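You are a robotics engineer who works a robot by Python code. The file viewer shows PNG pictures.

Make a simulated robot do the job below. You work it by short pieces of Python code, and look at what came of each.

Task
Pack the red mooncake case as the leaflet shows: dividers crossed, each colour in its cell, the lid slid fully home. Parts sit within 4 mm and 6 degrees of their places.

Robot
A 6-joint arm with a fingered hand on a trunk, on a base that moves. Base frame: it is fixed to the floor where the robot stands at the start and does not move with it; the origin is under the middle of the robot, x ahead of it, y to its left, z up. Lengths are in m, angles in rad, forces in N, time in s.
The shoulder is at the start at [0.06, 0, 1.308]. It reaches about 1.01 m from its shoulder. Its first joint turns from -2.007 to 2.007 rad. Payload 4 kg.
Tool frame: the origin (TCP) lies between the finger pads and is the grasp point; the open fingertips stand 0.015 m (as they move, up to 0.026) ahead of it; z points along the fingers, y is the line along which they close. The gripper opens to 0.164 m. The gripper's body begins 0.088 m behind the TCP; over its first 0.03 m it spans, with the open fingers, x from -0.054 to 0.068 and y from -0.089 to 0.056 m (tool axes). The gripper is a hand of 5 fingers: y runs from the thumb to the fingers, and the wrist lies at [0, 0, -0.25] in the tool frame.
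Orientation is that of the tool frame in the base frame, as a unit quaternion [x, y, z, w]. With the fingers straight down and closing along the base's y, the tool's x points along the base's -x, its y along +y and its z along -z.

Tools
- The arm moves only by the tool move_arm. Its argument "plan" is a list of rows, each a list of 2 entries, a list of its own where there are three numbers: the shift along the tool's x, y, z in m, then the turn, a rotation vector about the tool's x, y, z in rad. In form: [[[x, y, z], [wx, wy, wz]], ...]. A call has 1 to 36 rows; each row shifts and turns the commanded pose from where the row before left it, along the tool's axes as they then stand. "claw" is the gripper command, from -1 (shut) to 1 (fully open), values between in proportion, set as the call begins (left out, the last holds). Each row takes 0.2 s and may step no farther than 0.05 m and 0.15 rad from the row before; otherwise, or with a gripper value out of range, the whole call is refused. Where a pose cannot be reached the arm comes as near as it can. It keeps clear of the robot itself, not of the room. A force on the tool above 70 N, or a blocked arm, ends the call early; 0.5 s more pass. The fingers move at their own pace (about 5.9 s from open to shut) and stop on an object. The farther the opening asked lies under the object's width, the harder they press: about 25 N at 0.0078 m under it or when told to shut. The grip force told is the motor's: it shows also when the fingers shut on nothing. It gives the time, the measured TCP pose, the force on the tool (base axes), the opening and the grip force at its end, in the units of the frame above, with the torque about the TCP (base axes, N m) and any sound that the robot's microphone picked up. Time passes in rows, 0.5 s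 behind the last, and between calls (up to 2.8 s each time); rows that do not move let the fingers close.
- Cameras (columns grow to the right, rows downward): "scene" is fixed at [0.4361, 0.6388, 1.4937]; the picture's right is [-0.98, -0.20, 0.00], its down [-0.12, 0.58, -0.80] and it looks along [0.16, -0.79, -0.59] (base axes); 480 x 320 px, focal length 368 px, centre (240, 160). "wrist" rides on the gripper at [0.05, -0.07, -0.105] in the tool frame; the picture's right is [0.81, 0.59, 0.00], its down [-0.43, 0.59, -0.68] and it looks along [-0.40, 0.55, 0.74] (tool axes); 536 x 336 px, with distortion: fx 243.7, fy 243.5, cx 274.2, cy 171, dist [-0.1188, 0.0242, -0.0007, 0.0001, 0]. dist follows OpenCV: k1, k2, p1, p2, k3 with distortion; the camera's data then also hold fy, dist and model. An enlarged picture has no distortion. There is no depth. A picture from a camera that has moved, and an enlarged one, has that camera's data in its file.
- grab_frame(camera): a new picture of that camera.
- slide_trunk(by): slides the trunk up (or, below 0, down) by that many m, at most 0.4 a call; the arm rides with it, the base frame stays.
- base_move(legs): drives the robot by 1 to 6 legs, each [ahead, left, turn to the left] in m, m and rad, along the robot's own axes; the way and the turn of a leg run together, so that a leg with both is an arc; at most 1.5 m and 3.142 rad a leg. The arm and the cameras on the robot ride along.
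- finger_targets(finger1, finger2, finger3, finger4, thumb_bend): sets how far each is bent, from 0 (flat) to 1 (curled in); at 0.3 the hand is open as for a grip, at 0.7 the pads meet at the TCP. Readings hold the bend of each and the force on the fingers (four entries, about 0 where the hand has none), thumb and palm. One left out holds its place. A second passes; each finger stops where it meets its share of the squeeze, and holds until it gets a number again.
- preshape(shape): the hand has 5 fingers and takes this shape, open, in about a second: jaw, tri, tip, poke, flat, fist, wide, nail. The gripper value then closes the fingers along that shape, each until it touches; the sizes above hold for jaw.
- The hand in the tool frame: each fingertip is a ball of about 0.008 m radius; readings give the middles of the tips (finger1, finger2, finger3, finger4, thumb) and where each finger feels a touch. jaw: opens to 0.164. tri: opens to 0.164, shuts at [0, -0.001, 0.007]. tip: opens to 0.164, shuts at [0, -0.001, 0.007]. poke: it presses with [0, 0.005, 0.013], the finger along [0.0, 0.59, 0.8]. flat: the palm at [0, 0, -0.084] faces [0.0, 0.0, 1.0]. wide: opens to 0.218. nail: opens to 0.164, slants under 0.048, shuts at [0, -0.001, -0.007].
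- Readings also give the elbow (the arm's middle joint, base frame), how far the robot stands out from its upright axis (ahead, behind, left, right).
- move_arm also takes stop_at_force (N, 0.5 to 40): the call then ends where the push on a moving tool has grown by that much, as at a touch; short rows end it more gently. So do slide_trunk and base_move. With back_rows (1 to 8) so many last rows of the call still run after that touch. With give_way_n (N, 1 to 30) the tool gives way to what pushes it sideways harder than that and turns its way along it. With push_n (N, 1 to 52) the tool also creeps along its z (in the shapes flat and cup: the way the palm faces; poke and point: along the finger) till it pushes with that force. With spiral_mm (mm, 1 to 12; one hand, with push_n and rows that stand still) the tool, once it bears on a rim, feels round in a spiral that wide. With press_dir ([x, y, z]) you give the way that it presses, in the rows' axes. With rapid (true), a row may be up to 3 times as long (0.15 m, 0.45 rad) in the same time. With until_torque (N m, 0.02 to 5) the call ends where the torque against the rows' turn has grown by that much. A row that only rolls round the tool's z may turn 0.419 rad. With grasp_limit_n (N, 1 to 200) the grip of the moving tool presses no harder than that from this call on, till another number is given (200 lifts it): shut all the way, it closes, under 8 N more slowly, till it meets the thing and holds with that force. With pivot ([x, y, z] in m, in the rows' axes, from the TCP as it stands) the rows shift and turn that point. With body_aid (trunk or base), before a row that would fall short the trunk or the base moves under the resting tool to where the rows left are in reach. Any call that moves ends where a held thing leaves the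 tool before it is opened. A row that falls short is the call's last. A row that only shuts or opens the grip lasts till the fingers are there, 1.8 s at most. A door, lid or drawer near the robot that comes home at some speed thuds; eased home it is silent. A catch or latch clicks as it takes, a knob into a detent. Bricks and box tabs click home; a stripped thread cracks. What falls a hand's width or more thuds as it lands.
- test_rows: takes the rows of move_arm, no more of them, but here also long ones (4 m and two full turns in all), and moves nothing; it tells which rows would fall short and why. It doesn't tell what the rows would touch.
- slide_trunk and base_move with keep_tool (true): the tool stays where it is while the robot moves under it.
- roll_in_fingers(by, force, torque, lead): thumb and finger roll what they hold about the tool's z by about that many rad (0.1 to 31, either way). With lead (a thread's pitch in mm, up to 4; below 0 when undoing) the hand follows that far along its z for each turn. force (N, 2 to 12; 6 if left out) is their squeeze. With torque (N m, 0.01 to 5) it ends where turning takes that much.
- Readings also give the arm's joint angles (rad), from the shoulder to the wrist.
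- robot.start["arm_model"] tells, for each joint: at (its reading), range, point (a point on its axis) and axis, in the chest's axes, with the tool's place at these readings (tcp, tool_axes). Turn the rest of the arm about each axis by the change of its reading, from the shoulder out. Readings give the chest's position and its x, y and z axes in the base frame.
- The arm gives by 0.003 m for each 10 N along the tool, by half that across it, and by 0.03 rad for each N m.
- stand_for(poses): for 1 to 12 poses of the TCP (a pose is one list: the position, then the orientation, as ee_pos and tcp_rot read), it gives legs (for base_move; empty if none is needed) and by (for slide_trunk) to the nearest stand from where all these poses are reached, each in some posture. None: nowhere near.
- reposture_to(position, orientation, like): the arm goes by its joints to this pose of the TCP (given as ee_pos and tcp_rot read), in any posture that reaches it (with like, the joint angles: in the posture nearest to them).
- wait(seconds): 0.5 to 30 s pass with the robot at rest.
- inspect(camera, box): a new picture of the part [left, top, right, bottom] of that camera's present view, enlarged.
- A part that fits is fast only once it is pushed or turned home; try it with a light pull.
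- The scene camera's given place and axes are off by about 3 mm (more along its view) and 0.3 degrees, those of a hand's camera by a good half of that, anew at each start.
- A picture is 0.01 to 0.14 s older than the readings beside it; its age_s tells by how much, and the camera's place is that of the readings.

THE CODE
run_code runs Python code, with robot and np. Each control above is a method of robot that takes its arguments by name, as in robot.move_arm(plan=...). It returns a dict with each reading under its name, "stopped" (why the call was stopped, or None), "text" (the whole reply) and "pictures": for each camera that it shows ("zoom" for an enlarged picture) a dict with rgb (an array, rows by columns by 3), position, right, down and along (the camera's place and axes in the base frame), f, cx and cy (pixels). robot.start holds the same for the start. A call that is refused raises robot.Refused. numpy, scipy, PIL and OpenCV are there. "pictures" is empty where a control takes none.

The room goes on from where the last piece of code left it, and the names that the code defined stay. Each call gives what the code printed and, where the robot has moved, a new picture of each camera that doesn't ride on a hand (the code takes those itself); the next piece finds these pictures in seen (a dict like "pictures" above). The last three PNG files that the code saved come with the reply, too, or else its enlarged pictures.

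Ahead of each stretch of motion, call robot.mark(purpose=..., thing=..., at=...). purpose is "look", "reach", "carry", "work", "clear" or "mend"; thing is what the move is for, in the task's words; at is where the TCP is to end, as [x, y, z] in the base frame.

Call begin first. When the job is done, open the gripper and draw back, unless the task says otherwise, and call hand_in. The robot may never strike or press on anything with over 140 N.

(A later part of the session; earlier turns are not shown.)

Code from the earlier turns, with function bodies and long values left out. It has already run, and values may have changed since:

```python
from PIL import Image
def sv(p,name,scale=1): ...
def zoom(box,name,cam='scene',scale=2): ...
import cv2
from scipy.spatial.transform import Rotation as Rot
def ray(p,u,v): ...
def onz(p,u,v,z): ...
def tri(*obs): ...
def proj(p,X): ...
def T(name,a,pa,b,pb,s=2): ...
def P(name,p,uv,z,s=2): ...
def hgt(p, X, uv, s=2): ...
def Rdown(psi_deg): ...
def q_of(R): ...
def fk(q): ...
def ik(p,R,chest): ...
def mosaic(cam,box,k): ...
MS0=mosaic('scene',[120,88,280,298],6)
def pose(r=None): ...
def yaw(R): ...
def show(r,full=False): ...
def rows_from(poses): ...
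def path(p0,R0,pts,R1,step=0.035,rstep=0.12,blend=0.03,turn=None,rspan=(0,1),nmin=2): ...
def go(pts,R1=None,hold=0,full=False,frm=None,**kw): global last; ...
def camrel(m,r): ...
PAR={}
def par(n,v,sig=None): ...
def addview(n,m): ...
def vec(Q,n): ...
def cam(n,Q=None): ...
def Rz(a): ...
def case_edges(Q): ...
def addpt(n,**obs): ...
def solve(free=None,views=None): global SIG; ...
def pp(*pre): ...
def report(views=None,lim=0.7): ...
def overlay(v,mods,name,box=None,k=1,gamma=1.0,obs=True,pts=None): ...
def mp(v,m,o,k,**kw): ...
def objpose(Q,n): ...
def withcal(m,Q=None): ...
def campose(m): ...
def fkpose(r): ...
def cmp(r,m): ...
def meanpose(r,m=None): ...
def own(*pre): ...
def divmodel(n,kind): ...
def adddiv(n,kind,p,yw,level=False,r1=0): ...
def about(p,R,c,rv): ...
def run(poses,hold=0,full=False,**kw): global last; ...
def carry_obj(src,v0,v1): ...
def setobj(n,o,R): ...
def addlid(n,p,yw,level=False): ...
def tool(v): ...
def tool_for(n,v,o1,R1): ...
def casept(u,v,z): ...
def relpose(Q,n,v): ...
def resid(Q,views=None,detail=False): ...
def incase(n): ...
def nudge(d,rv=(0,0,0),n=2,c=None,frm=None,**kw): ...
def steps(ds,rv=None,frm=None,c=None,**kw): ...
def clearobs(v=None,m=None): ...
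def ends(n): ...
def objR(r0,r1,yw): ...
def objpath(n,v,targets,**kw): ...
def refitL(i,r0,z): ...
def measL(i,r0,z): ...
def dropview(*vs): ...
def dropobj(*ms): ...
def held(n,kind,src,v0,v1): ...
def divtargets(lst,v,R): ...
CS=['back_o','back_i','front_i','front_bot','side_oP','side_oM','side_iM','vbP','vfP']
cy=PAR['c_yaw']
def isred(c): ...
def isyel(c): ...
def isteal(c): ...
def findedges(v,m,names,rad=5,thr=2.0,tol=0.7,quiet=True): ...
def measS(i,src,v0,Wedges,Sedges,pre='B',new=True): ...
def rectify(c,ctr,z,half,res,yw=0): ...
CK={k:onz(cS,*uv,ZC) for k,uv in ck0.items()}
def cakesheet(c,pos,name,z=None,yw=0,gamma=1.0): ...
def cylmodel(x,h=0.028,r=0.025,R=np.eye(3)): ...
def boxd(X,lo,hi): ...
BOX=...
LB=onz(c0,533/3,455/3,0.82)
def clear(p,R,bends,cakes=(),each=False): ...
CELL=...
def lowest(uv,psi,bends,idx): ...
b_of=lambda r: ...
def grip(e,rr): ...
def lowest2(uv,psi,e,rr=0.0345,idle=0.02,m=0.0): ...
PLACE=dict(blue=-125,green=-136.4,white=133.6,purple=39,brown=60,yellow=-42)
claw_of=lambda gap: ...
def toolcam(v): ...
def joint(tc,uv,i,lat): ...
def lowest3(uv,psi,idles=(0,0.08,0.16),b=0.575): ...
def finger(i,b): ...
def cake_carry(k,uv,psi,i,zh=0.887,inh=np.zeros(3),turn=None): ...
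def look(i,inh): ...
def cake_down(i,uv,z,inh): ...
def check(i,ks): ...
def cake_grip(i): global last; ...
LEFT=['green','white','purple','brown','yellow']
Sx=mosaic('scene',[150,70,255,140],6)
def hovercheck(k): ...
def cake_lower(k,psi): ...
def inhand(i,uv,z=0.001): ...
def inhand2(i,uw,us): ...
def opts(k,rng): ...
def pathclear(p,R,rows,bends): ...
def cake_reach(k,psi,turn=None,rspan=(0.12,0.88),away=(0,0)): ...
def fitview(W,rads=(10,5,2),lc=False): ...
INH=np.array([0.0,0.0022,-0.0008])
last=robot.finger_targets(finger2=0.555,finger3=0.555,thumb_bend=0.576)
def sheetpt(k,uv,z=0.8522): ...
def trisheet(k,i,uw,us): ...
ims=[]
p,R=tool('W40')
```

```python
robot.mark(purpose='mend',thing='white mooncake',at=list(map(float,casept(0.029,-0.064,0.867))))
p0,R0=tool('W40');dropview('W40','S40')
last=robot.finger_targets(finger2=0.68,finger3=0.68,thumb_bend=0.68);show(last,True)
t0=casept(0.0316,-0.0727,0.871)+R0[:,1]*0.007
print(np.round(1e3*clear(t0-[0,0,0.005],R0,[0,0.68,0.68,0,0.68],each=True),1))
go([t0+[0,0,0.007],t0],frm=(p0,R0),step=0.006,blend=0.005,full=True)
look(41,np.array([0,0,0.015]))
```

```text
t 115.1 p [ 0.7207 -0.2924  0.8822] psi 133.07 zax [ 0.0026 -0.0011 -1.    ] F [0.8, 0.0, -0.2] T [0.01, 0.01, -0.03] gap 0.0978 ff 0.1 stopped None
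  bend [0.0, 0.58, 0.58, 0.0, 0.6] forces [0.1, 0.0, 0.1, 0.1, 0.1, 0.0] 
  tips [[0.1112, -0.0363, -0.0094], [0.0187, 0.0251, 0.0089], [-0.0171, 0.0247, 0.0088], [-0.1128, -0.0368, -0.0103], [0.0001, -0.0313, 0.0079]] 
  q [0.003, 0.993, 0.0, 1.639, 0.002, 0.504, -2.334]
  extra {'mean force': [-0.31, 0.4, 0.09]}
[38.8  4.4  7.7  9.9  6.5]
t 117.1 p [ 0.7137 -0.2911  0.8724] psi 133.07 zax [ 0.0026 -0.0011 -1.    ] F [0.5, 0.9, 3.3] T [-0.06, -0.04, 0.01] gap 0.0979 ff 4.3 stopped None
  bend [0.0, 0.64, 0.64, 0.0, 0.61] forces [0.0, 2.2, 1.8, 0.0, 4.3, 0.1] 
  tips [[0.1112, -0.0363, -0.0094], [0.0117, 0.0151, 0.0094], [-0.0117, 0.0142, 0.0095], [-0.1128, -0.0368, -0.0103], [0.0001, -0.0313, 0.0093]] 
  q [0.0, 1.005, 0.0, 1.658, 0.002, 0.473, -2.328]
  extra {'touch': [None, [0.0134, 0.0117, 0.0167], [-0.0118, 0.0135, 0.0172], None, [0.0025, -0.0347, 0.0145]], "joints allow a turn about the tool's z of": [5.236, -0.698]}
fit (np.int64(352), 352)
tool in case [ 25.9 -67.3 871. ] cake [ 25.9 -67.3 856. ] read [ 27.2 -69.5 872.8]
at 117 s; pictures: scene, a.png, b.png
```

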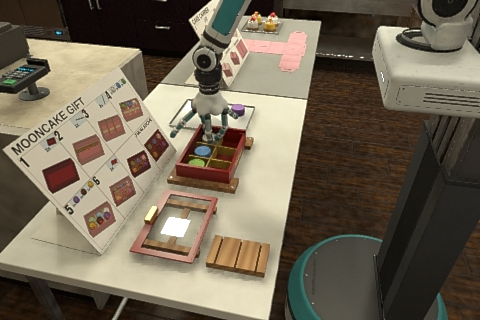

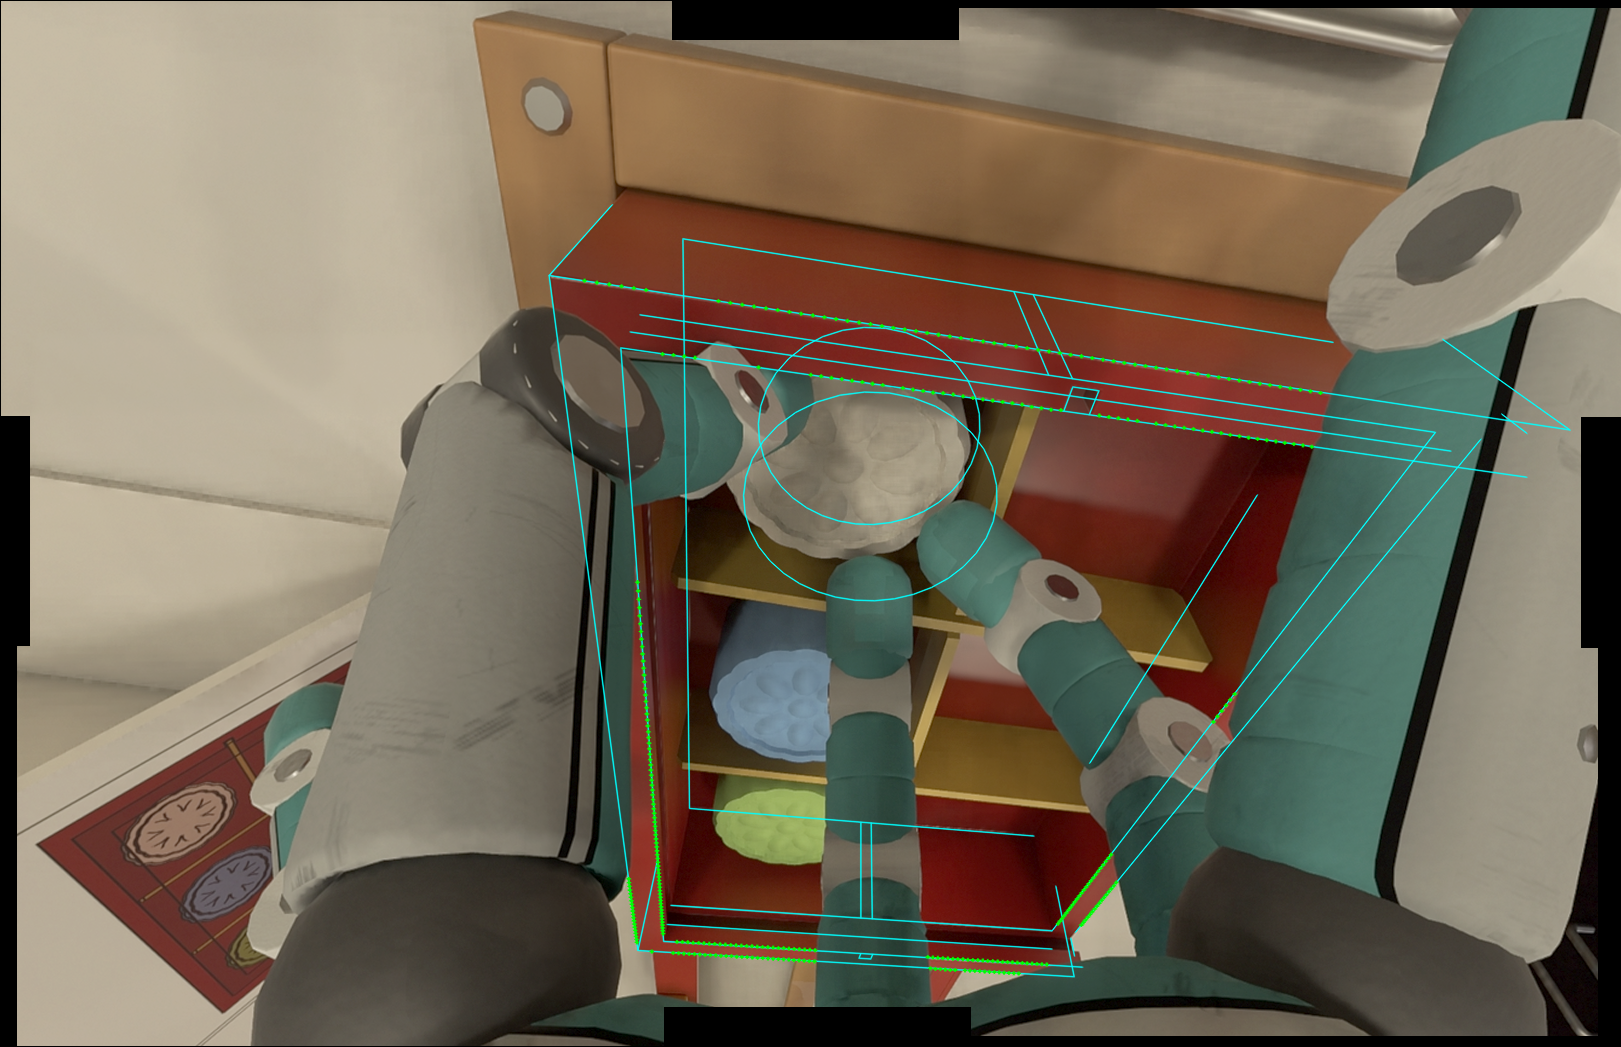

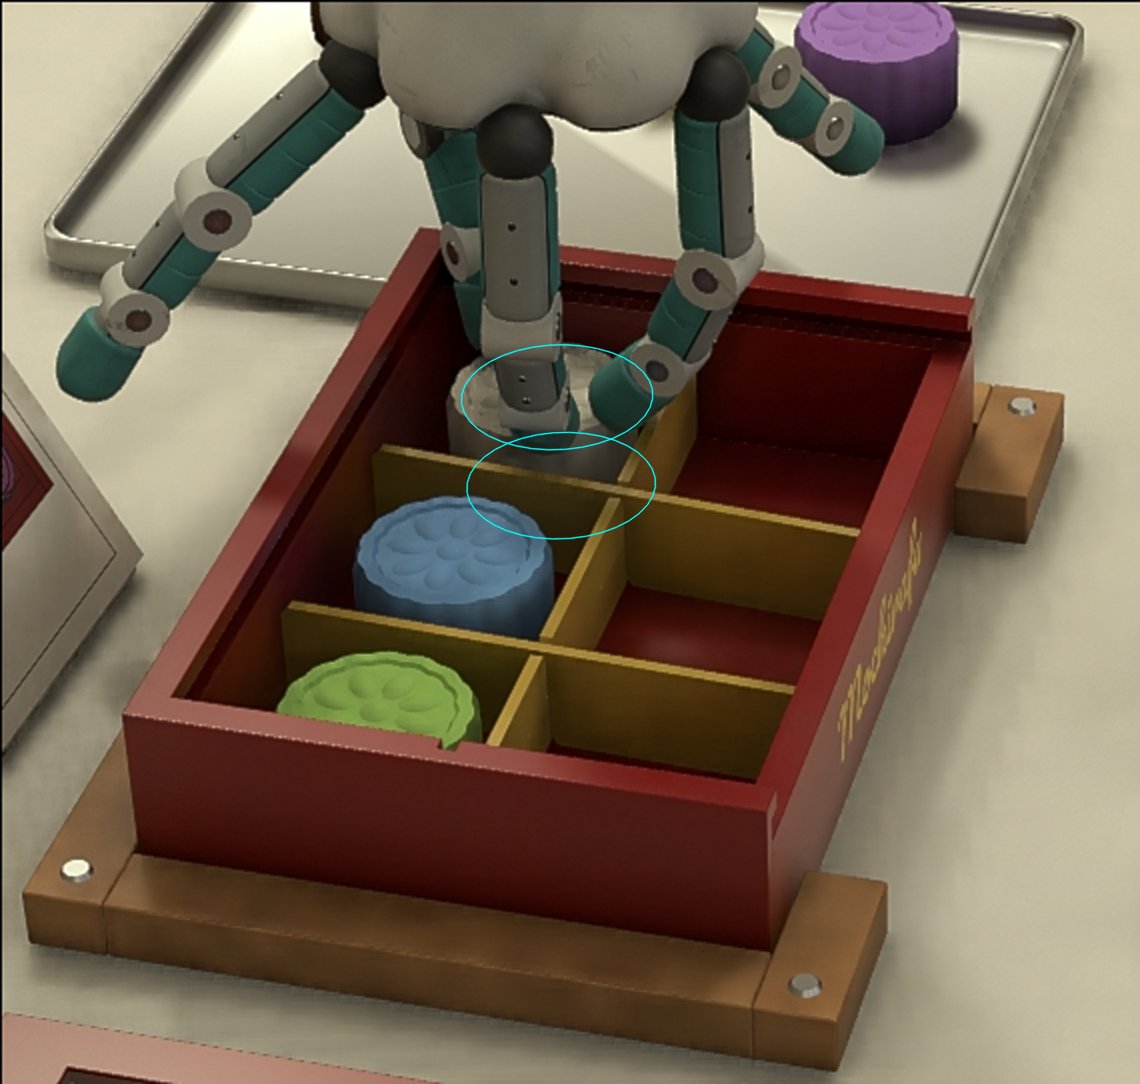

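```python
import io,contextlib
def fitcase(S):
    global cy
    with contextlib.redirect_stdout(io.StringIO()):
        for rad in(4,2):
            findedges(S,'case',CS,rad);solve(lambda k:k in('c_x','c_y','c_yaw'),[S])
    cy=PAR['c_yaw'];print('case',np.round([PAR['c_x'],PAR['c_y'],cy],4))
def check(i,ks,new=True,z=0.8527):
    W,S=f'W{i}',f'S{i}'
    if new: addview(W,mosaic('wrist',[30,0,490,300],3));addview(S,mosaic('scene',[165,105,260,195],6))
    fitcase(S);fitview(W);p,R=tool(W);print('tool in case',np.round(1e3*Rz(-cy)@(p-casept(0,0,0)),1))
    pos={k:casept(*CELL[k],z-(0.002 if k=='green' else 0)) for k in ks}
    cakesheet(cam(W),pos,'x.png',yw=cy,gamma=0.7);A=np.array(Image.open('x.png'));cakesheet(cam(S),pos,'x.png',yw=cy,gamma=0.7);B=np.array(Image.open('x.png'))
    import os;os.remove('x.png');Image.fromarray(np.hstack([A,B]) if len(ks)==1 else np.vstack([A,B])).save('a.png')
check(41,['white'],False);Image.open('a.png').save('b.png')
nudge([0.0031,0.0036,0.0003],n=4,full=True)
check(42,['white'])
```

```text
case [ 0.6883 -0.2218 -0.0249]
fit (np.int64(352), 352)
tool in case [ 25.9 -67.3 871. ]
t 118.2 p [ 0.716  -0.2877  0.8718] psi 133.07 zax [ 0.0033 -0.003  -1.    ] F [-1.0, -0.7, 1.9] T [-0.11, -0.05, -0.01] gap 0.0979 ff 3.7 stopped None
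  bend [0.0, 0.64, 0.64, 0.0, 0.61] forces [0.0, 2.0, 1.2, 0.0, 4.3, 0.0] 
  tips [[0.1112, -0.0363, -0.0094], [0.0105, 0.014, 0.0095], [-0.0116, 0.0138, 0.0085], [-0.1128, -0.0368, -0.0103], [0.0001, -0.0313, 0.0093]] 
  q [-0.005, 1.009, 0.0, 1.648, -0.002, 0.478, -2.32]
  extra {'touch': [None, [0.0139, 0.0108, 0.0172], [-0.0121, 0.013, 0.0166], None, [0.002, -0.0324, 0.0167]], "joints allow a turn about the tool's z of": [5.236, -0.698]}
case [ 0.6883 -0.2218 -0.0249]
fit (np.int64(361), 361)
tool in case [ 28.6 -64.6 870.8]
at 118 s; pictures: scene, b.png, a.png
```

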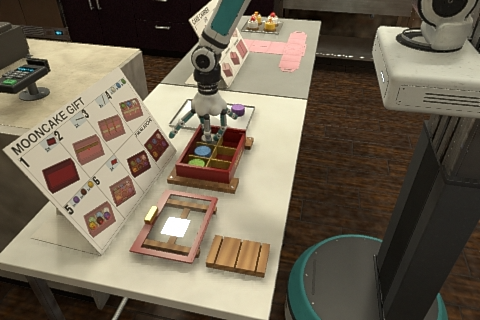

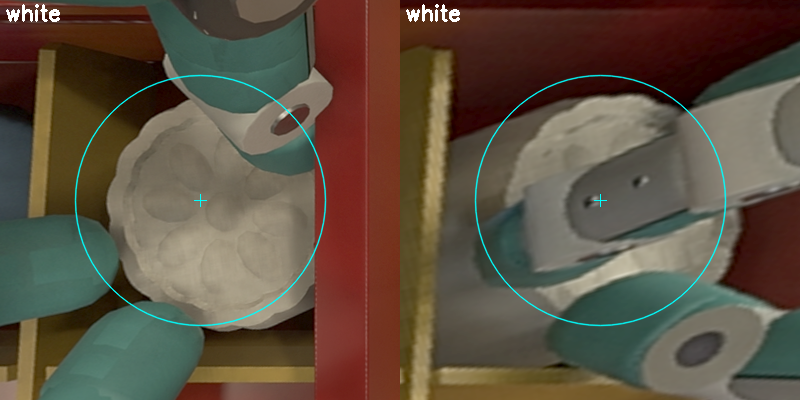

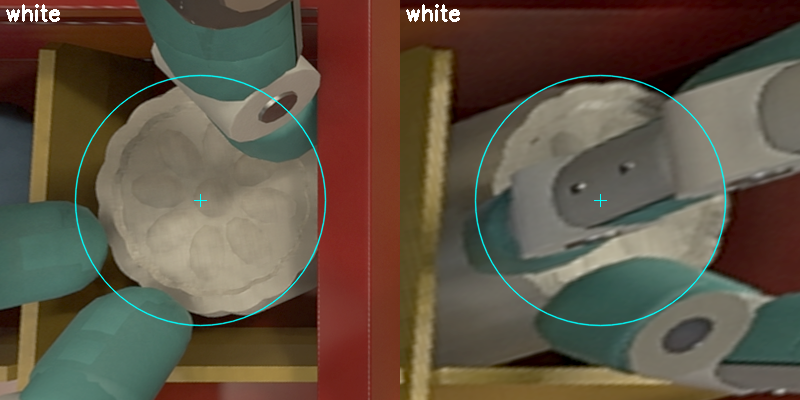

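```python
nudge([0,0.0026,0],n=3,full=True)
steps([[0,0,z] for z in(0.002,0.007,0.013,0.017)],full=True)
dropview('W41','S41','W42','S42');check(43,['green','blue','white'])
LB=LB+[0.002,0,0]
p,R=tool('W43')
for t in np.linspace(0,1,7):
    q=p+t*(casept(0.028,0.056,p[2])-p);print(np.round(1e3*clear(q,R,[0,0.68,0.68,0,0.68],each=True),1))
print(np.round(1e3*clear(casept(0.031,0.058,0.866),R,[0,0.68,0.68,0,0.68],each=True),1))
```

```text
t 118.8 p [ 0.7158 -0.2864  0.8708] psi 133.07 zax [ 0.0033 -0.003  -1.    ] F [-0.3, -0.3, 1.4] T [-0.02, -0.06, -0.02] gap 0.0979 ff 3.8 stopped None
  bend [0.0, 0.64, 0.64, 0.0, 0.61] forces [0.0, 1.8, 1.2, 0.2, 4.8, 0.0] 
  tips [[0.1112, -0.0363, -0.0094], [0.0105, 0.014, 0.0095], [-0.0116, 0.0138, 0.0085], [-0.1128, -0.0368, -0.0103], [0.0001, -0.0313, 0.0093]] 
  q [-0.009, 1.009, 0.0, 1.648, -0.002, 0.478, -2.316]
  extra {'touch': [None, [0.0137, 0.0109, 0.0175], [-0.012, 0.0118, 0.0166], None, [0.0012, -0.0327, 0.0171]], "joints allow a turn about the tool's z of": [5.236, -0.698]}
t 120.0 p [ 0.7152 -0.2838  0.8884] psi 133.07 zax [ 0.0026 -0.0011 -1.    ] F [0.3, -0.5, -1.1] T [0.01, 0.0, 0.0] gap 0.0979 ff 2.7 stopped None
  bend [0.0, 0.64, 0.64, 0.0, 0.61] forces [0.0, 1.8, 0.8, 0.1, 2.3, 0.1] 
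  tips [[0.1112, -0.0363, -0.0094], [0.0095, 0.0145, 0.0079], [-0.0116, 0.0138, 0.0085], [-0.1128, -0.0368, -0.0103], [0.0001, -0.0313, 0.0093]] 
  q [-0.01, 0.972, 0.0, 1.667, 0.002, 0.499, -2.32]
  extra {'touch': [None, [0.0135, 0.0109, 0.0163], [-0.0121, 0.012, 0.0173], None, [0.0037, -0.0337, 0.0187]], "joints allow a turn about the tool's z of": [5.236, -0.698]}
case [ 0.6883 -0.2218 -0.025 ]
fit (np.int64(450), 450)
tool in case [ 29.4 -61.6 887.3]
[48.  24.1 23.1 19.6 21.2]
[34.2 20.1 20.  20.9 21.5]
[20.7 22.5 27.8 22.1 19.9]
[15.7 23.8 28.1 23.3 21.9]
[19.6 23.3 20.2 24.6 22.1]
[33.2 19.9 22.4 25.8 20.3]
[39.  23.5 15.  27.1 22.1]
[18.2  6.5  0.5 14.   6.9]
at 120 s; pictures: scene, a.png
```

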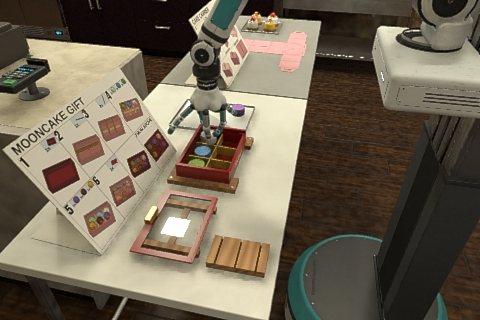

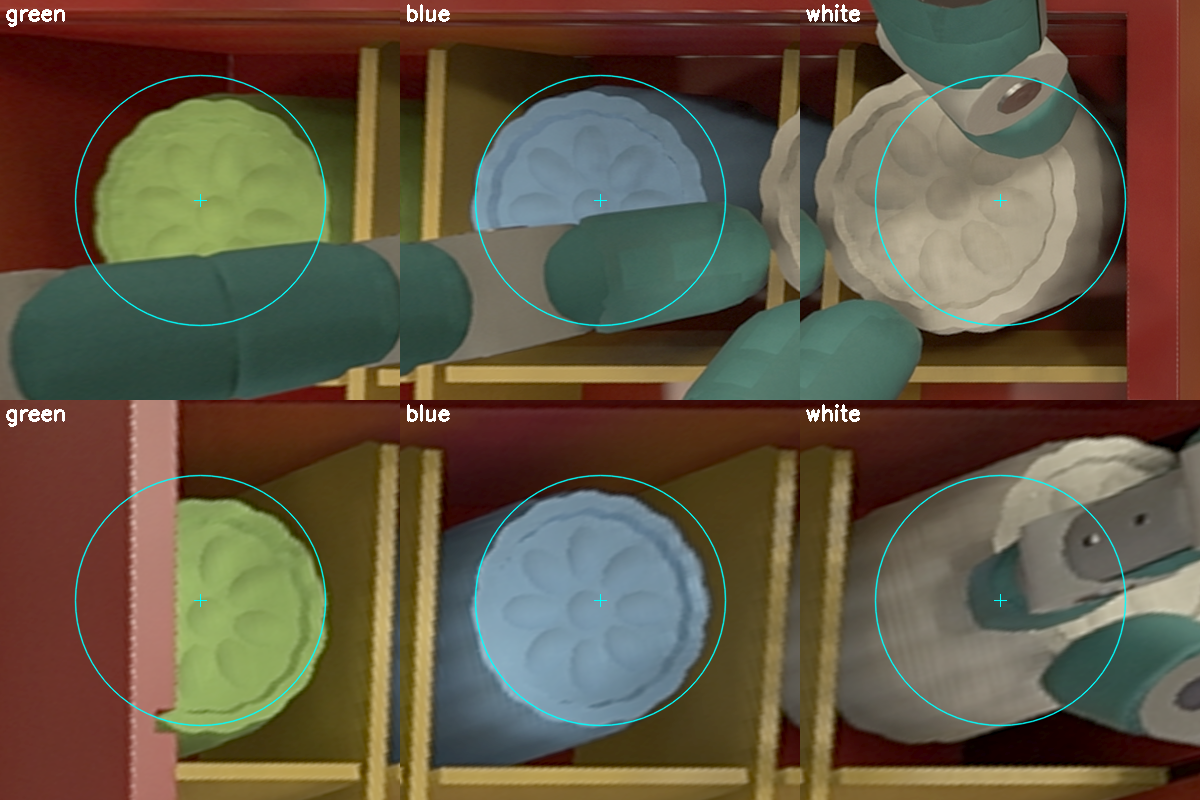

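```python
def sheetpt(k,uv,z=0.8527): return casept(CELL[k][0]-(uv[1]-200)*0.0002,CELL[k][1]-(uv[0]-200)*0.0002,z-(0.002 if k=='green' else 0))
d=trisheet('white',43,(146,203),(313,154))
dz=d[2]-0.8533
steps([[-d[0]*t,-d[1]*t,-dz*s] for t,s in((0.5,0.15),(1,0.45),(1,0.72),(1,0.9),(1,1))],frm=tool('W43'),full=True)
last=robot.finger_targets(finger2=0.615,finger3=0.615,thumb_bend=0.59);show(last,True)
dropview('W43','S43');check(44,['green','blue','white'])
```

```text
white [  0.9   0.9 868.5] [0.0004 0.0004]
t 121.3 p [ 0.7143 -0.2856  0.8717] psi 133.07 zax [ 0.0026 -0.0011 -1.    ] F [-0.2, 0.1, -0.5] T [0.0, -0.01, -0.03] gap 0.0979 ff 2.8 stopped None
  bend [0.0, 0.64, 0.64, 0.0, 0.61] forces [0.0, 1.6, 0.9, 0.1, 2.3, 0.0] 
  tips [[0.1112, -0.0363, -0.0094], [0.0095, 0.0145, 0.0079], [-0.0116, 0.0138, 0.0085], [-0.1128, -0.0368, -0.0103], [0.0001, -0.0313, 0.0093]] 
  q [-0.009, 1.005, 0.0, 1.651, 0.002, 0.48, -2.321]
  extra {'touch': [None, [0.0141, 0.0118, 0.0171], [-0.0115, 0.0121, 0.0172], None, [0.0035, -0.034, 0.0184]], "joints allow a turn about the tool's z of": [5.236, -0.698]}
t 122.5 p [ 0.7143 -0.2855  0.8718] psi 133.07 zax [ 0.0026 -0.0011 -1.    ] F [-1.2, -0.6, 0.3] T [0.01, -0.01, 0.02] gap 0.0972 ff 0.1 stopped None
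  bend [0.0, 0.61, 0.61, 0.0, 0.59] forces [0.1, 0.1, 0.1, 0.0, 0.0, 0.0] 
  tips [[0.1112, -0.0363, -0.0094], [0.0151, 0.0203, 0.0082], [-0.0149, 0.0199, 0.0084], [-0.1128, -0.0368, -0.0103], [0.0004, -0.0312, 0.0066]] 
  q [-0.009, 1.005, 0.0, 1.651, 0.002, 0.48, -2.321]
  extra {'mean force': [0.09, 0.21, 0.11]}
case [ 0.6883 -0.2218 -0.0249]
fit (np.int64(395), 397)
tool in case [ 28.  -62.8 872.1]
at 122 s; pictures: scene, a.png
```

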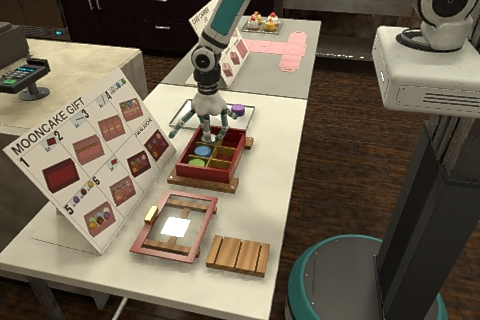

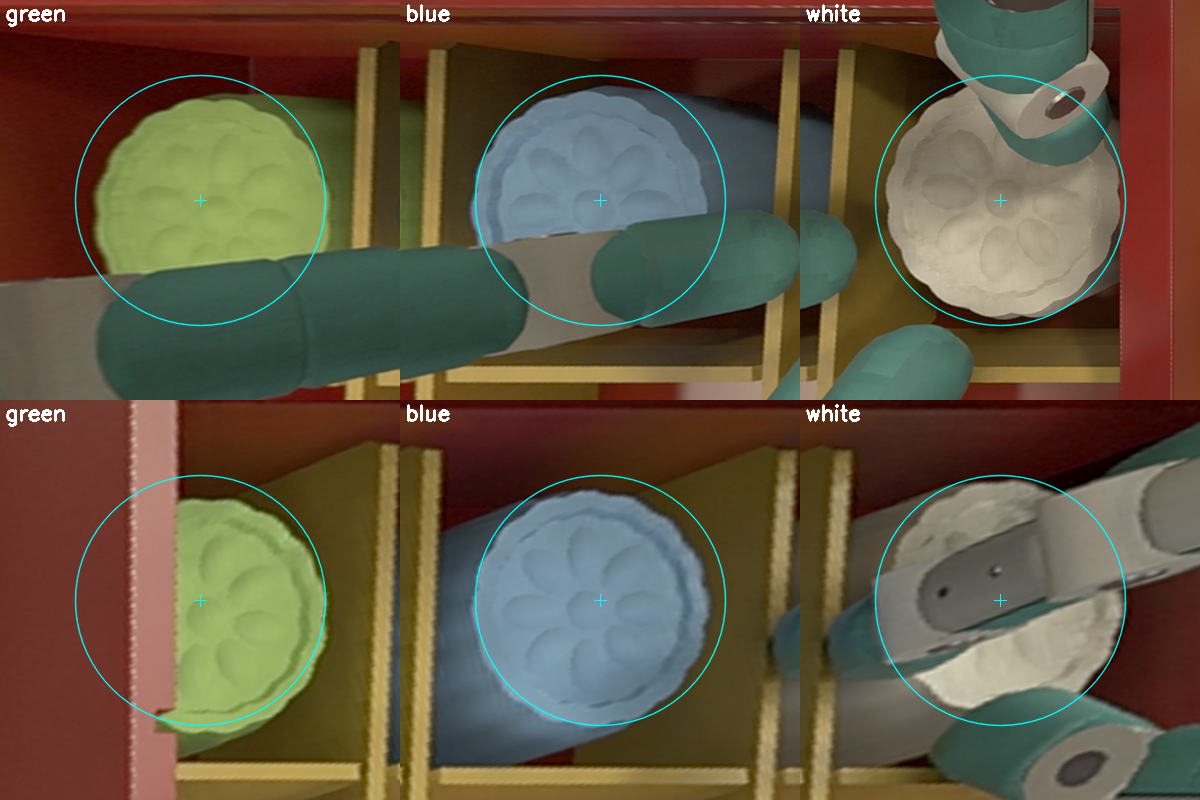

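```python
p,R=tool('W44');dropview('W44','S44')
t0=casept(0.030,0.054,0.8712)
print(np.round(1e3*clear(casept(0.033,0.0565,0.866),R,[0,0.67,0.67,0,0.67],each=True),1))
robot.mark(purpose='mend',thing='green mooncake',at=list(map(float,casept(0.033,0.056,0.867))))
go([[p[0],p[1],0.89],[t0[0],t0[1],0.89],t0],frm=(p,R),step=0.018,blend=0.015,claw=claw_of(0.0125),full=True)
check(45,['green'])
```

```text
[18.9  6.7  0.5 12.1  4.4]
t 125.0 p [ 0.7189 -0.1689  0.8712] psi 133.07 zax [ 0.0007 -0.0019 -1.    ] F [-0.3, -0.5, 0.5] T [-0.01, 0.01, 0.01] gap 0.0132 ff 0.1 stopped None
  bend [0.0, 0.67, 0.67, 0.0, 0.67] forces [0.1, 0.0, 0.0, 0.1, 0.0, 0.1] 
  tips [[0.1128, -0.0358, -0.0108], [0.0091, 0.0121, 0.0062], [-0.0077, 0.0116, 0.0056], [-0.1133, -0.037, -0.0112], [-0.0008, -0.0139, 0.007]] 
  q [-0.218, 1.037, 0.0, 1.581, 0.0, 0.518, -2.108]
  extra {"joints allow a turn about the tool's z of": [5.061, -0.873]}
case [ 0.6883 -0.2219 -0.0249]
fit (np.int64(133), 133)
tool in case [ 29.4  54.8 870.2]
at 125 s; pictures: scene, a.png
```

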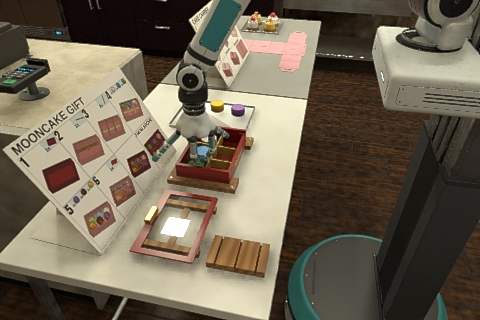

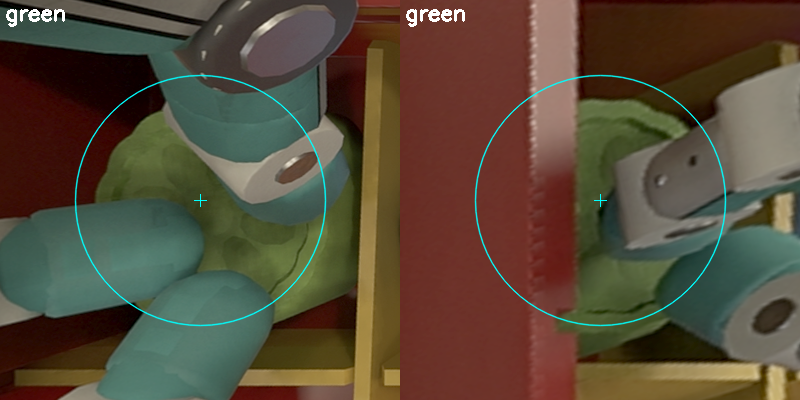

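```python
steps([[0,-0.0005,-z] for z in(0.001,0.002,0.0028,0.0035)],stop_at_force=2,full=True)
```

```text
t 126.1 p [ 0.719  -0.1694  0.8673] psi 133.07 zax [ 0.0026 -0.0011 -1.    ] F [0.1, 0.6, 0.8] T [-0.03, 0.0, 0.02] gap 0.0132 ff 0.0 stopped None
  bend [0.0, 0.67, 0.67, 0.0, 0.67] forces [0.1, 0.0, 0.0, 0.0, 0.0, 0.0] 
  tips [[0.1128, -0.0358, -0.0108], [0.0091, 0.0121, 0.0062], [-0.0077, 0.0116, 0.0056], [-0.1133, -0.037, -0.0112], [-0.0008, -0.0139, 0.007]] 
  q [-0.218, 1.042, 0.0, 1.578, 0.002, 0.517, -2.11]
  extra {"joints allow a turn about the tool's z of": [5.061, -0.873]}
at 126 s; pictures: scene
```

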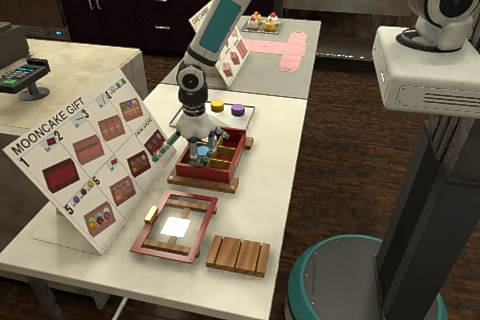

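```python
steps([[0,0,-z] for z in(0.0008,0.0016,0.0025)],stop_at_force=2,full=True)
```

```text
t 127.3 p [ 0.7206 -0.1694  0.8685] psi 133.07 zax [ 0.0026 -0.0011 -1.    ] F [0.2, 0.0, 1.3] T [0.03, -0.01, 0.0] gap 0.0143 ff 0.1 stopped stopped in row 3: the force on the tool changed by as much as was asked; the commanded pose now lies on the row's line, as far along as the tool got
  bend [0.0, 0.67, 0.67, 0.0, 0.67] forces [0.1, 0.1, 0.1, 0.0, 0.6, 0.0] 
  tips [[0.1128, -0.0358, -0.0108], [0.0091, 0.0121, 0.0062], [-0.0077, 0.0116, 0.0056], [-0.1133, -0.037, -0.0112], [-0.0003, -0.0137, 0.0053]] 
  q [-0.216, 1.045, 0.0, 1.574, 0.0, 0.517, -2.112]
  extra {'touch': [None, None, None, None, [-0.0038, -0.0147, 0.0151]], "joints allow a turn about the tool's z of": [5.061, -0.873], 'stopped in row 3': "the force on the tool changed by as much as was asked; the commanded pose now lies on the row's line, as far along as the tool got"}
at 127 s; pictures: scene
```

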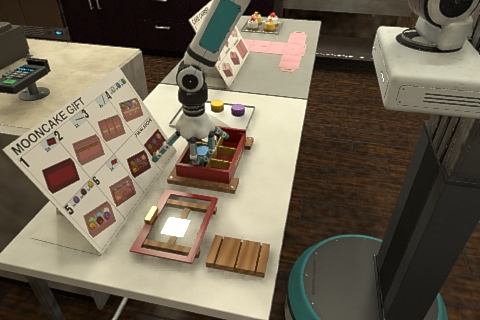

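```python
steps([[0,0,-0.0008],[0,0,-0.0016],[0.001,0.0007,-0.0017],[0.0021,0.0015,-0.0017],[0.0032,0.0023,-0.0017]],full=True)
dropview('W45','S45');check(46,['green'])
```

```text
t 128.7 p [ 0.7233 -0.1686  0.8677] psi 133.07 zax [ 0.0033 -0.003  -1.    ] F [-1.1, -1.1, 3.4] T [-0.02, -0.04, -0.01] gap 0.0135 ff 0.0 stopped None
  bend [0.0, 0.67, 0.67, 0.0, 0.67] forces [0.1, 0.1, 0.0, 0.1, 3.3, 0.0] 
  tips [[0.1128, -0.0358, -0.0108], [0.0091, 0.0121, 0.0062], [-0.0077, 0.0116, 0.0056], [-0.1133, -0.037, -0.0112], [-0.0003, -0.0137, 0.0053]] 
  q [-0.22, 1.051, 0.0, 1.564, -0.002, 0.522, -2.107]
  extra {'touch': [None, None, None, None, [-0.0034, -0.0146, 0.0157]], "joints allow a turn about the tool's z of": [5.061, -0.873]}
case [ 0.6883 -0.2219 -0.0249]
fit (np.int64(89), 89)
tool in case [ 32.8  55.9 867. ]
at 129 s; pictures: scene, a.png
```

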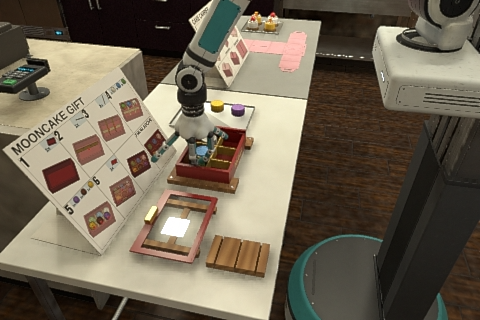

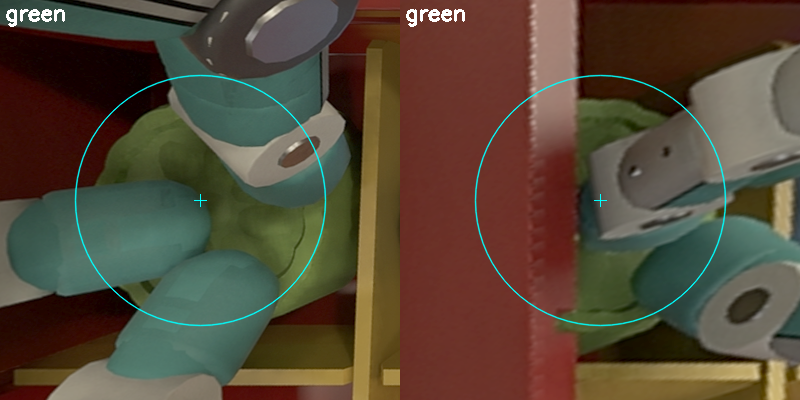

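```python
p,R=tool('W46');R1=R@Rot.from_rotvec([0.16,0,0]).as_matrix();Rm=R@Rot.from_rotvec([0.08,0,0]).as_matrix()
print(np.round(1e3*clear(casept(0.033,0.0545,0.8655),R1,[0,0.67,0.67,0,0.67],each=True),1))
run([(p,R),(p+[0,0,0.003],R),(casept(0.0314,0.054,0.8705),Rm),(casept(0.030,0.052,0.870),R1),(casept(0.030,0.052,0.8685),R1),(casept(0.030,0.052,0.8675),R1),(casept(0.030,0.052,0.8665),R1)],full=True)
dropview('W46','S46');check(47,['green'])
```

```text
[23.7  3.4 -2.7 15.9  3.4]
t 130.4 p [ 0.7209 -0.172   0.8686] psi 133.18 zax [ 0.1103 -0.1107 -0.9877] F [-1.3, 1.0, 5.2] T [0.07, 0.05, 0.03] gap 0.0132 ff 0.0 stopped None
  bend [0.0, 0.68, 0.68, 0.0, 0.67] forces [0.0, 2.8, 2.5, 0.0, 0.0, 0.0] 
  tips [[0.1128, -0.0358, -0.0108], [0.008, 0.0097, 0.0064], [-0.0072, 0.0113, 0.0057], [-0.1133, -0.037, -0.0112], [-0.0003, -0.0137, 0.0053]] 
  q [-0.274, 1.021, 0.0, 1.648, -0.342, 0.417, -1.745]
  extra {'touch': [None, [0.0029, 0.0124, 0.0149], [-0.0023, 0.0124, 0.015], None, None], "joints allow a turn about the tool's z of": [4.712, -1.222]}
case [ 0.6883 -0.2219 -0.0248]
fit (np.int64(134), 135)
tool in case [ 29.7  51.6 868.8]
at 130 s; pictures: scene, a.png
```

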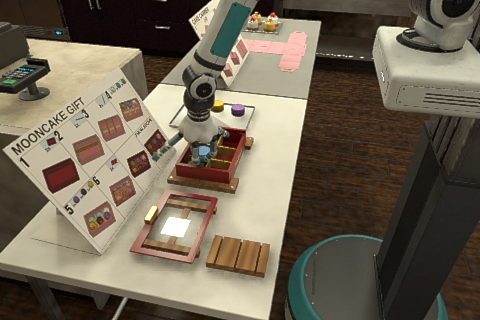

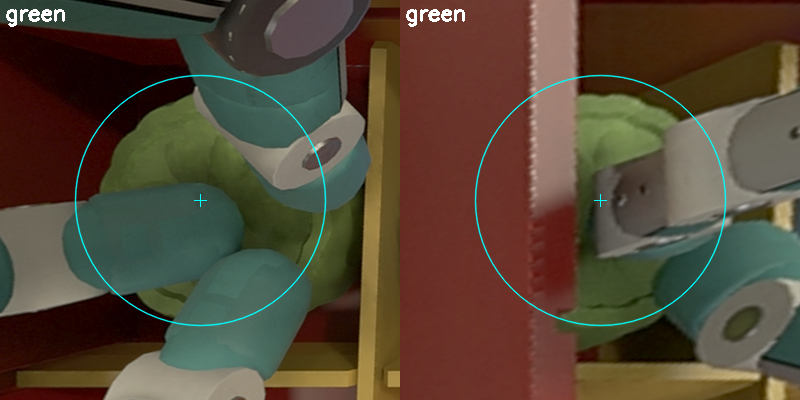

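```python
steps([[0.0006,0.0008,0.0004],[0.0013,0.0017,0.0005],[0.002,0.0026,0.0005],[0.0026,0.0035,0.0005]],full=True)
dropview('W47','S47');check(48,['green'])
```

```text
t 131.6 p [ 0.7212 -0.1693  0.8693] psi 133.19 zax [ 0.1092 -0.1133 -0.9875] F [-0.8, -1.2, 5.7] T [-0.01, 0.07, 0.01] gap 0.0125 ff 0.1 stopped None
  bend [0.0, 0.68, 0.68, 0.0, 0.67] forces [0.1, 3.6, 2.7, 0.1, 0.1, 0.0] 
  tips [[0.1128, -0.0358, -0.0108], [0.008, 0.0097, 0.0064], [-0.0072, 0.0113, 0.0057], [-0.1133, -0.037, -0.0112], [-0.0003, -0.0137, 0.0053]] 
  q [-0.279, 1.025, 0.0, 1.637, -0.34, 0.424, -1.744]
  extra {'touch': [None, [0.0035, 0.0123, 0.0157], [-0.0037, 0.0121, 0.0149], None, None], "joints allow a turn about the tool's z of": [4.712, -1.222]}
case [ 0.6883 -0.2218 -0.0248]
fit (np.int64(127), 127)
tool in case [ 31.9  54.5 868.8]
at 132 s; pictures: scene, a.png
```

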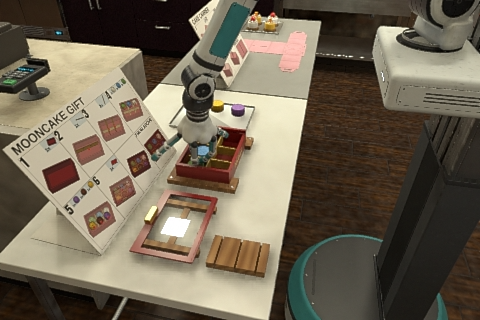

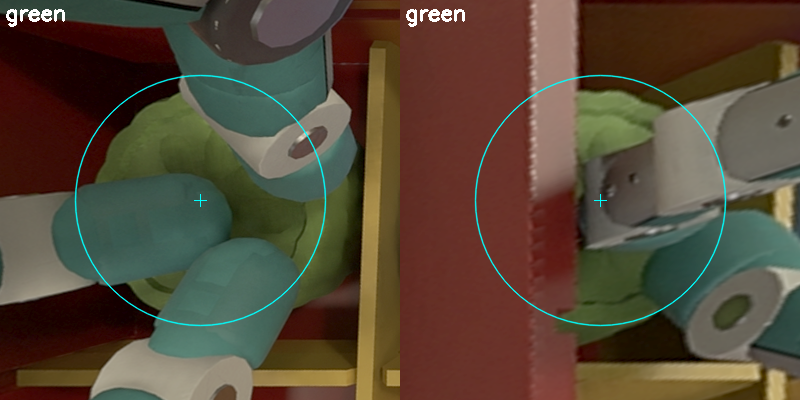

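```python
dropview('W48','S48')
opts('purple',[47,60,92,100])
def cake_reach(k,psi,turn=None,rspan=(0.12,0.88),away=(0,0),via=None):
    g=CK[k]+[0,0.0005,0.001]
    p,R=meanpose(last);pts=[[p[0]+away[0],p[1]+away[1],0.925]]+([list(via)+[0.925]] if via else [])+[[g[0],g[1],0.925],g+[0,0,0.03]]
    kw=dict(step=0.027,rstep=0.135,blend=0.025,rspan=rspan,turn=turn)
    pc=pathclear(p,R,path(p,R,pts,Rdown(psi),**kw),[0,0.545,0.545,0,0.545]);print(pc)
    assert min(pc[2:])>=8
    robot.mark(purpose='reach',thing=k+' mooncake',at=list(map(float,g)))
    go(pts,Rdown(psi),frm=(p,R),claw=claw_of(0.064),**kw)
    hovercheck(k)
robot.mark(purpose='clear',thing='green mooncake',at=[0.721,-0.17,0.89])
steps([[0,0,0.003],[0,-0.001,0.010],[-0.001,-0.002,0.018]],full=True)
cake_reach('purple',50,away=(-0.01,-0.01))
```

```text
47 [123.  60.   6.  53.  76.]
60 [124.  68.  15.  37.  70.]
92 [121.  82.  42.   7.  51.]
100 [119.  84.  48.   6.  46.]
t 132.7 p [ 0.7209 -0.1683  0.884 ] psi 133.18 zax [ 0.1103 -0.1107 -0.9877] F [0.0, 0.1, 0.4] T [0.02, 0.0, 0.01] gap 0.0141 ff 0.0 stopped None
  bend [0.0, 0.67, 0.67, 0.0, 0.66] forces [0.0, 0.1, 0.1, 0.0, 0.0, 0.0] 
  tips [[0.1128, -0.0358, -0.0108], [0.0085, 0.0127, 0.0066], [-0.0084, 0.0117, 0.0071], [-0.1133, -0.037, -0.0112], [-0.0003, -0.0137, 0.0053]] 
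  q [-0.278, 0.986, 0.0, 1.662, -0.33, 0.438, -1.756]
  extra {"joints allow a turn about the tool's z of": [4.712, -1.222]}
[4, 20, 43, 48, 47, 44, 41, 43, 34, 34, 42, 58, 62, 61, 60, 44, 28, 20]
t 137.5 p [ 0.6731 -0.5153  0.8809] psi 50.01 zax [-0.0044 -0.0005 -1.    ] F [0.0, 1.2, -0.5] T [0.01, 0.0, 0.0] gap 0.065 ff 0.0 stopped None
  extra {"joints allow a turn about the tool's z of": [4.189, -1.745]}
off [ 1.1 -0.7 32.1]
at 137 s; pictures: scene, a.png, b.png
```

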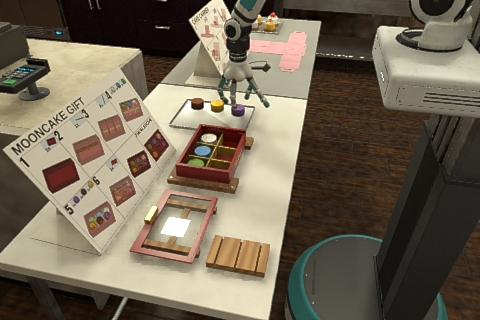

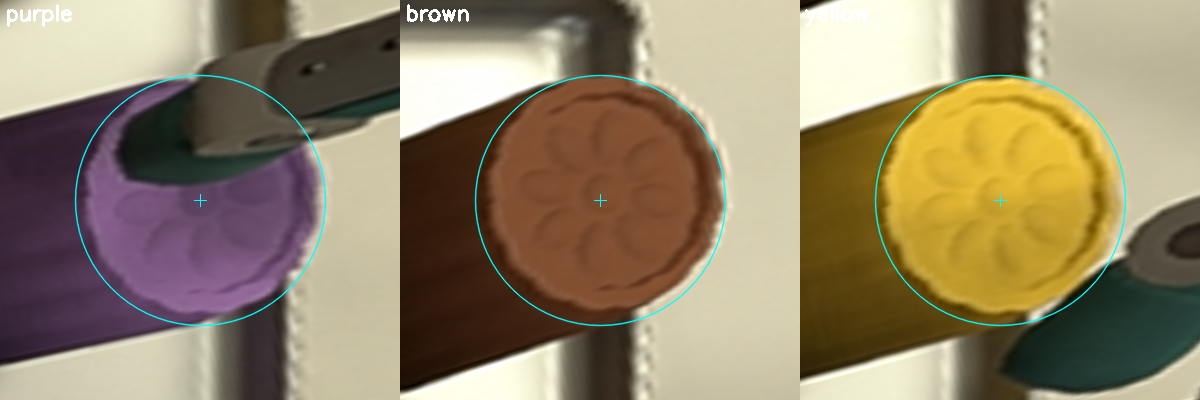

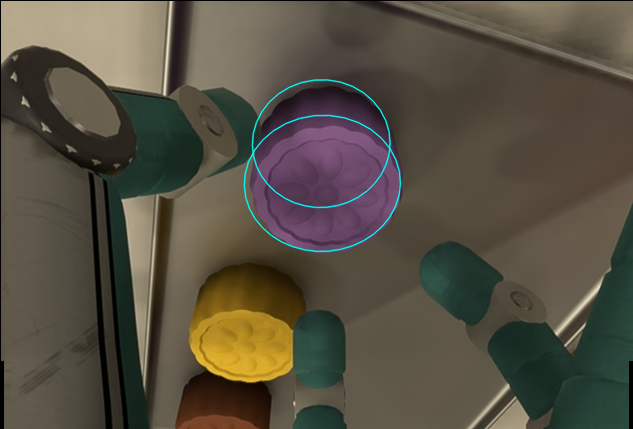

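```python
def cake_lower(k,psi):
    g=CK[k]+[0.0003,0.0003,0.0018]
    go([g],Rdown(psi),frm=meanpose(last),step=0.012,stop_at_force=3)
    print('off',np.round(1e3*(meanpose(last)[0]-g),1))
def cake_grip(i):
    global last
    last=robot.finger_targets(finger1=0,finger4=0,finger2=0.607,finger3=0.607,thumb_bend=0.600);show(last,True)
    addview(f'W{i}',mosaic('wrist',[130,40,420,240],3));addview(f'S{i}',mosaic('scene',[165,85,255,135],6))
    p,R=tool(f'W{i}');CK['held']=p+R@[0,0,0.001]
    overlay(f'W{i}',['kheld'],'a.png');overlay(f'S{i}',['kheld'],'b.png',k=2);dropview(f'W{i}',f'S{i}')
cake_lower('purple',50)
if last['stopped'] is None: cake_grip(49)
```

```text
t 139.2 p [ 0.6741 -0.5125  0.8512] psi 50.01 zax [ 0.0026  0.0012 -1.    ] F [-0.6, 0.1, 0.6] T [-0.04, 0.04, 0.0] gap 0.065 ff 0.0 stopped None
  extra {"joints allow a turn about the tool's z of": [4.189, -1.745]}
off [0.7 1.3 0. ]
t 140.5 p [ 0.6743 -0.5125  0.8515] psi 50.01 zax [ 0.0026  0.0012 -1.    ] F [0.3, -0.8, 0.2] T [0.01, 0.02, 0.03] gap 0.104 ff 2.0 stopped None
  bend [0.0, 0.58, 0.58, 0.0, 0.6] forces [0.1, 1.4, 1.5, 0.0, 2.1, 0.0] 
  tips [[0.1171, -0.0385, -0.0152], [0.0191, 0.0258, 0.0063], [-0.0186, 0.0257, 0.0071], [-0.1179, -0.0381, -0.0159], [0.0005, -0.0302, 0.0068]] 
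  q [0.417, 1.066, 0.0, 1.599, 0.003, 0.471, -1.299]
  extra {'mean force': [-0.02, 0.19, -0.09], 'touch': [None, [0.0154, 0.0207, 0.0081], [-0.0155, 0.0199, 0.0071], None, [-0.001, -0.0229, 0.0076]]}
at 140 s; pictures: scene, a.png, b.png
```

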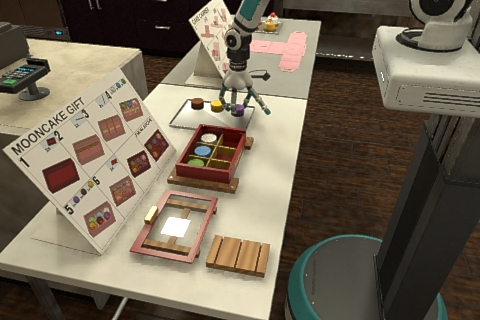

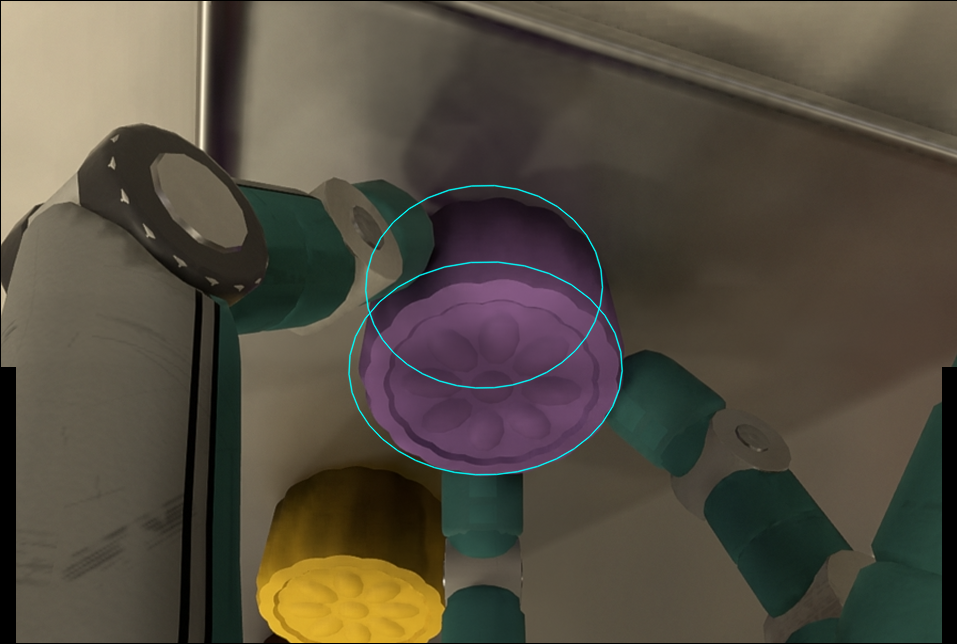

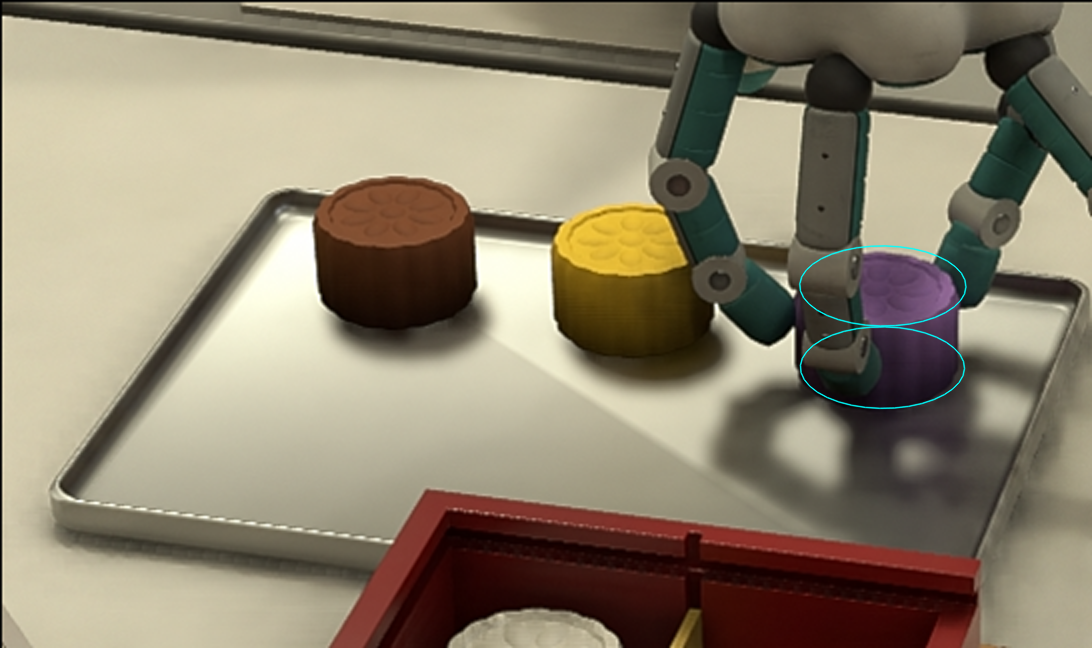

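```python
import inspect as _ins
print(LEFT,CK,PLACE)
print(BOX)
addview('W50',mosaic('wrist',[30,0,490,300],3));addview('S50',mosaic('scene',[120,60,300,280],4))
overlay('W50',[],'a.png');overlay('S50',[],'b.png');dropview('W50','S50')
```

```text
['purple', 'brown', 'yellow'] {'brown': array([ 0.8301, -0.5288,  0.8499]), 'yellow': array([ 0.754 , -0.528 ,  0.8499]), 'purple': array([ 0.6728, -0.5144,  0.8499]), 'green': array([ 0.838 , -0.4601,  0.8495]), 'white': array([ 0.7809, -0.4294,  0.8499]), 'blue': array([ 0.6971, -0.4359,  0.8495]), 'held': array([ 0.6731, -0.5133,  0.8513])} {'blue': -125, 'green': -136.4, 'white': 133.6, 'purple': 39, 'brown': 60, 'yellow': -42}
[((0.0676, -0.111, 0.8), (0.0765, 0.111, 0.8740364931873876)), ((-0.0765, -0.111, 0.8), (-0.0676, 0.111, 0.8620300771687484)), ((-0.0765, 0.1021, 0.8), (0.0765, 0.111, 0.8740364931873876)), ((-0.0765, -0.111, 0.8), (0.0765, -0.1021, 0.8740364931873876)), ((-0.0015, -0.111, 0.8), (0.0015, 0.111, 0.8525)), ((-0.0765, 0.033, 0.8), (0.0765, 0.036, 0.8525)), ((-0.0765, -0.036, 0.8), (0.0765, -0.033, 0.8525))]
at 140 s; pictures: a.png, b.png
```

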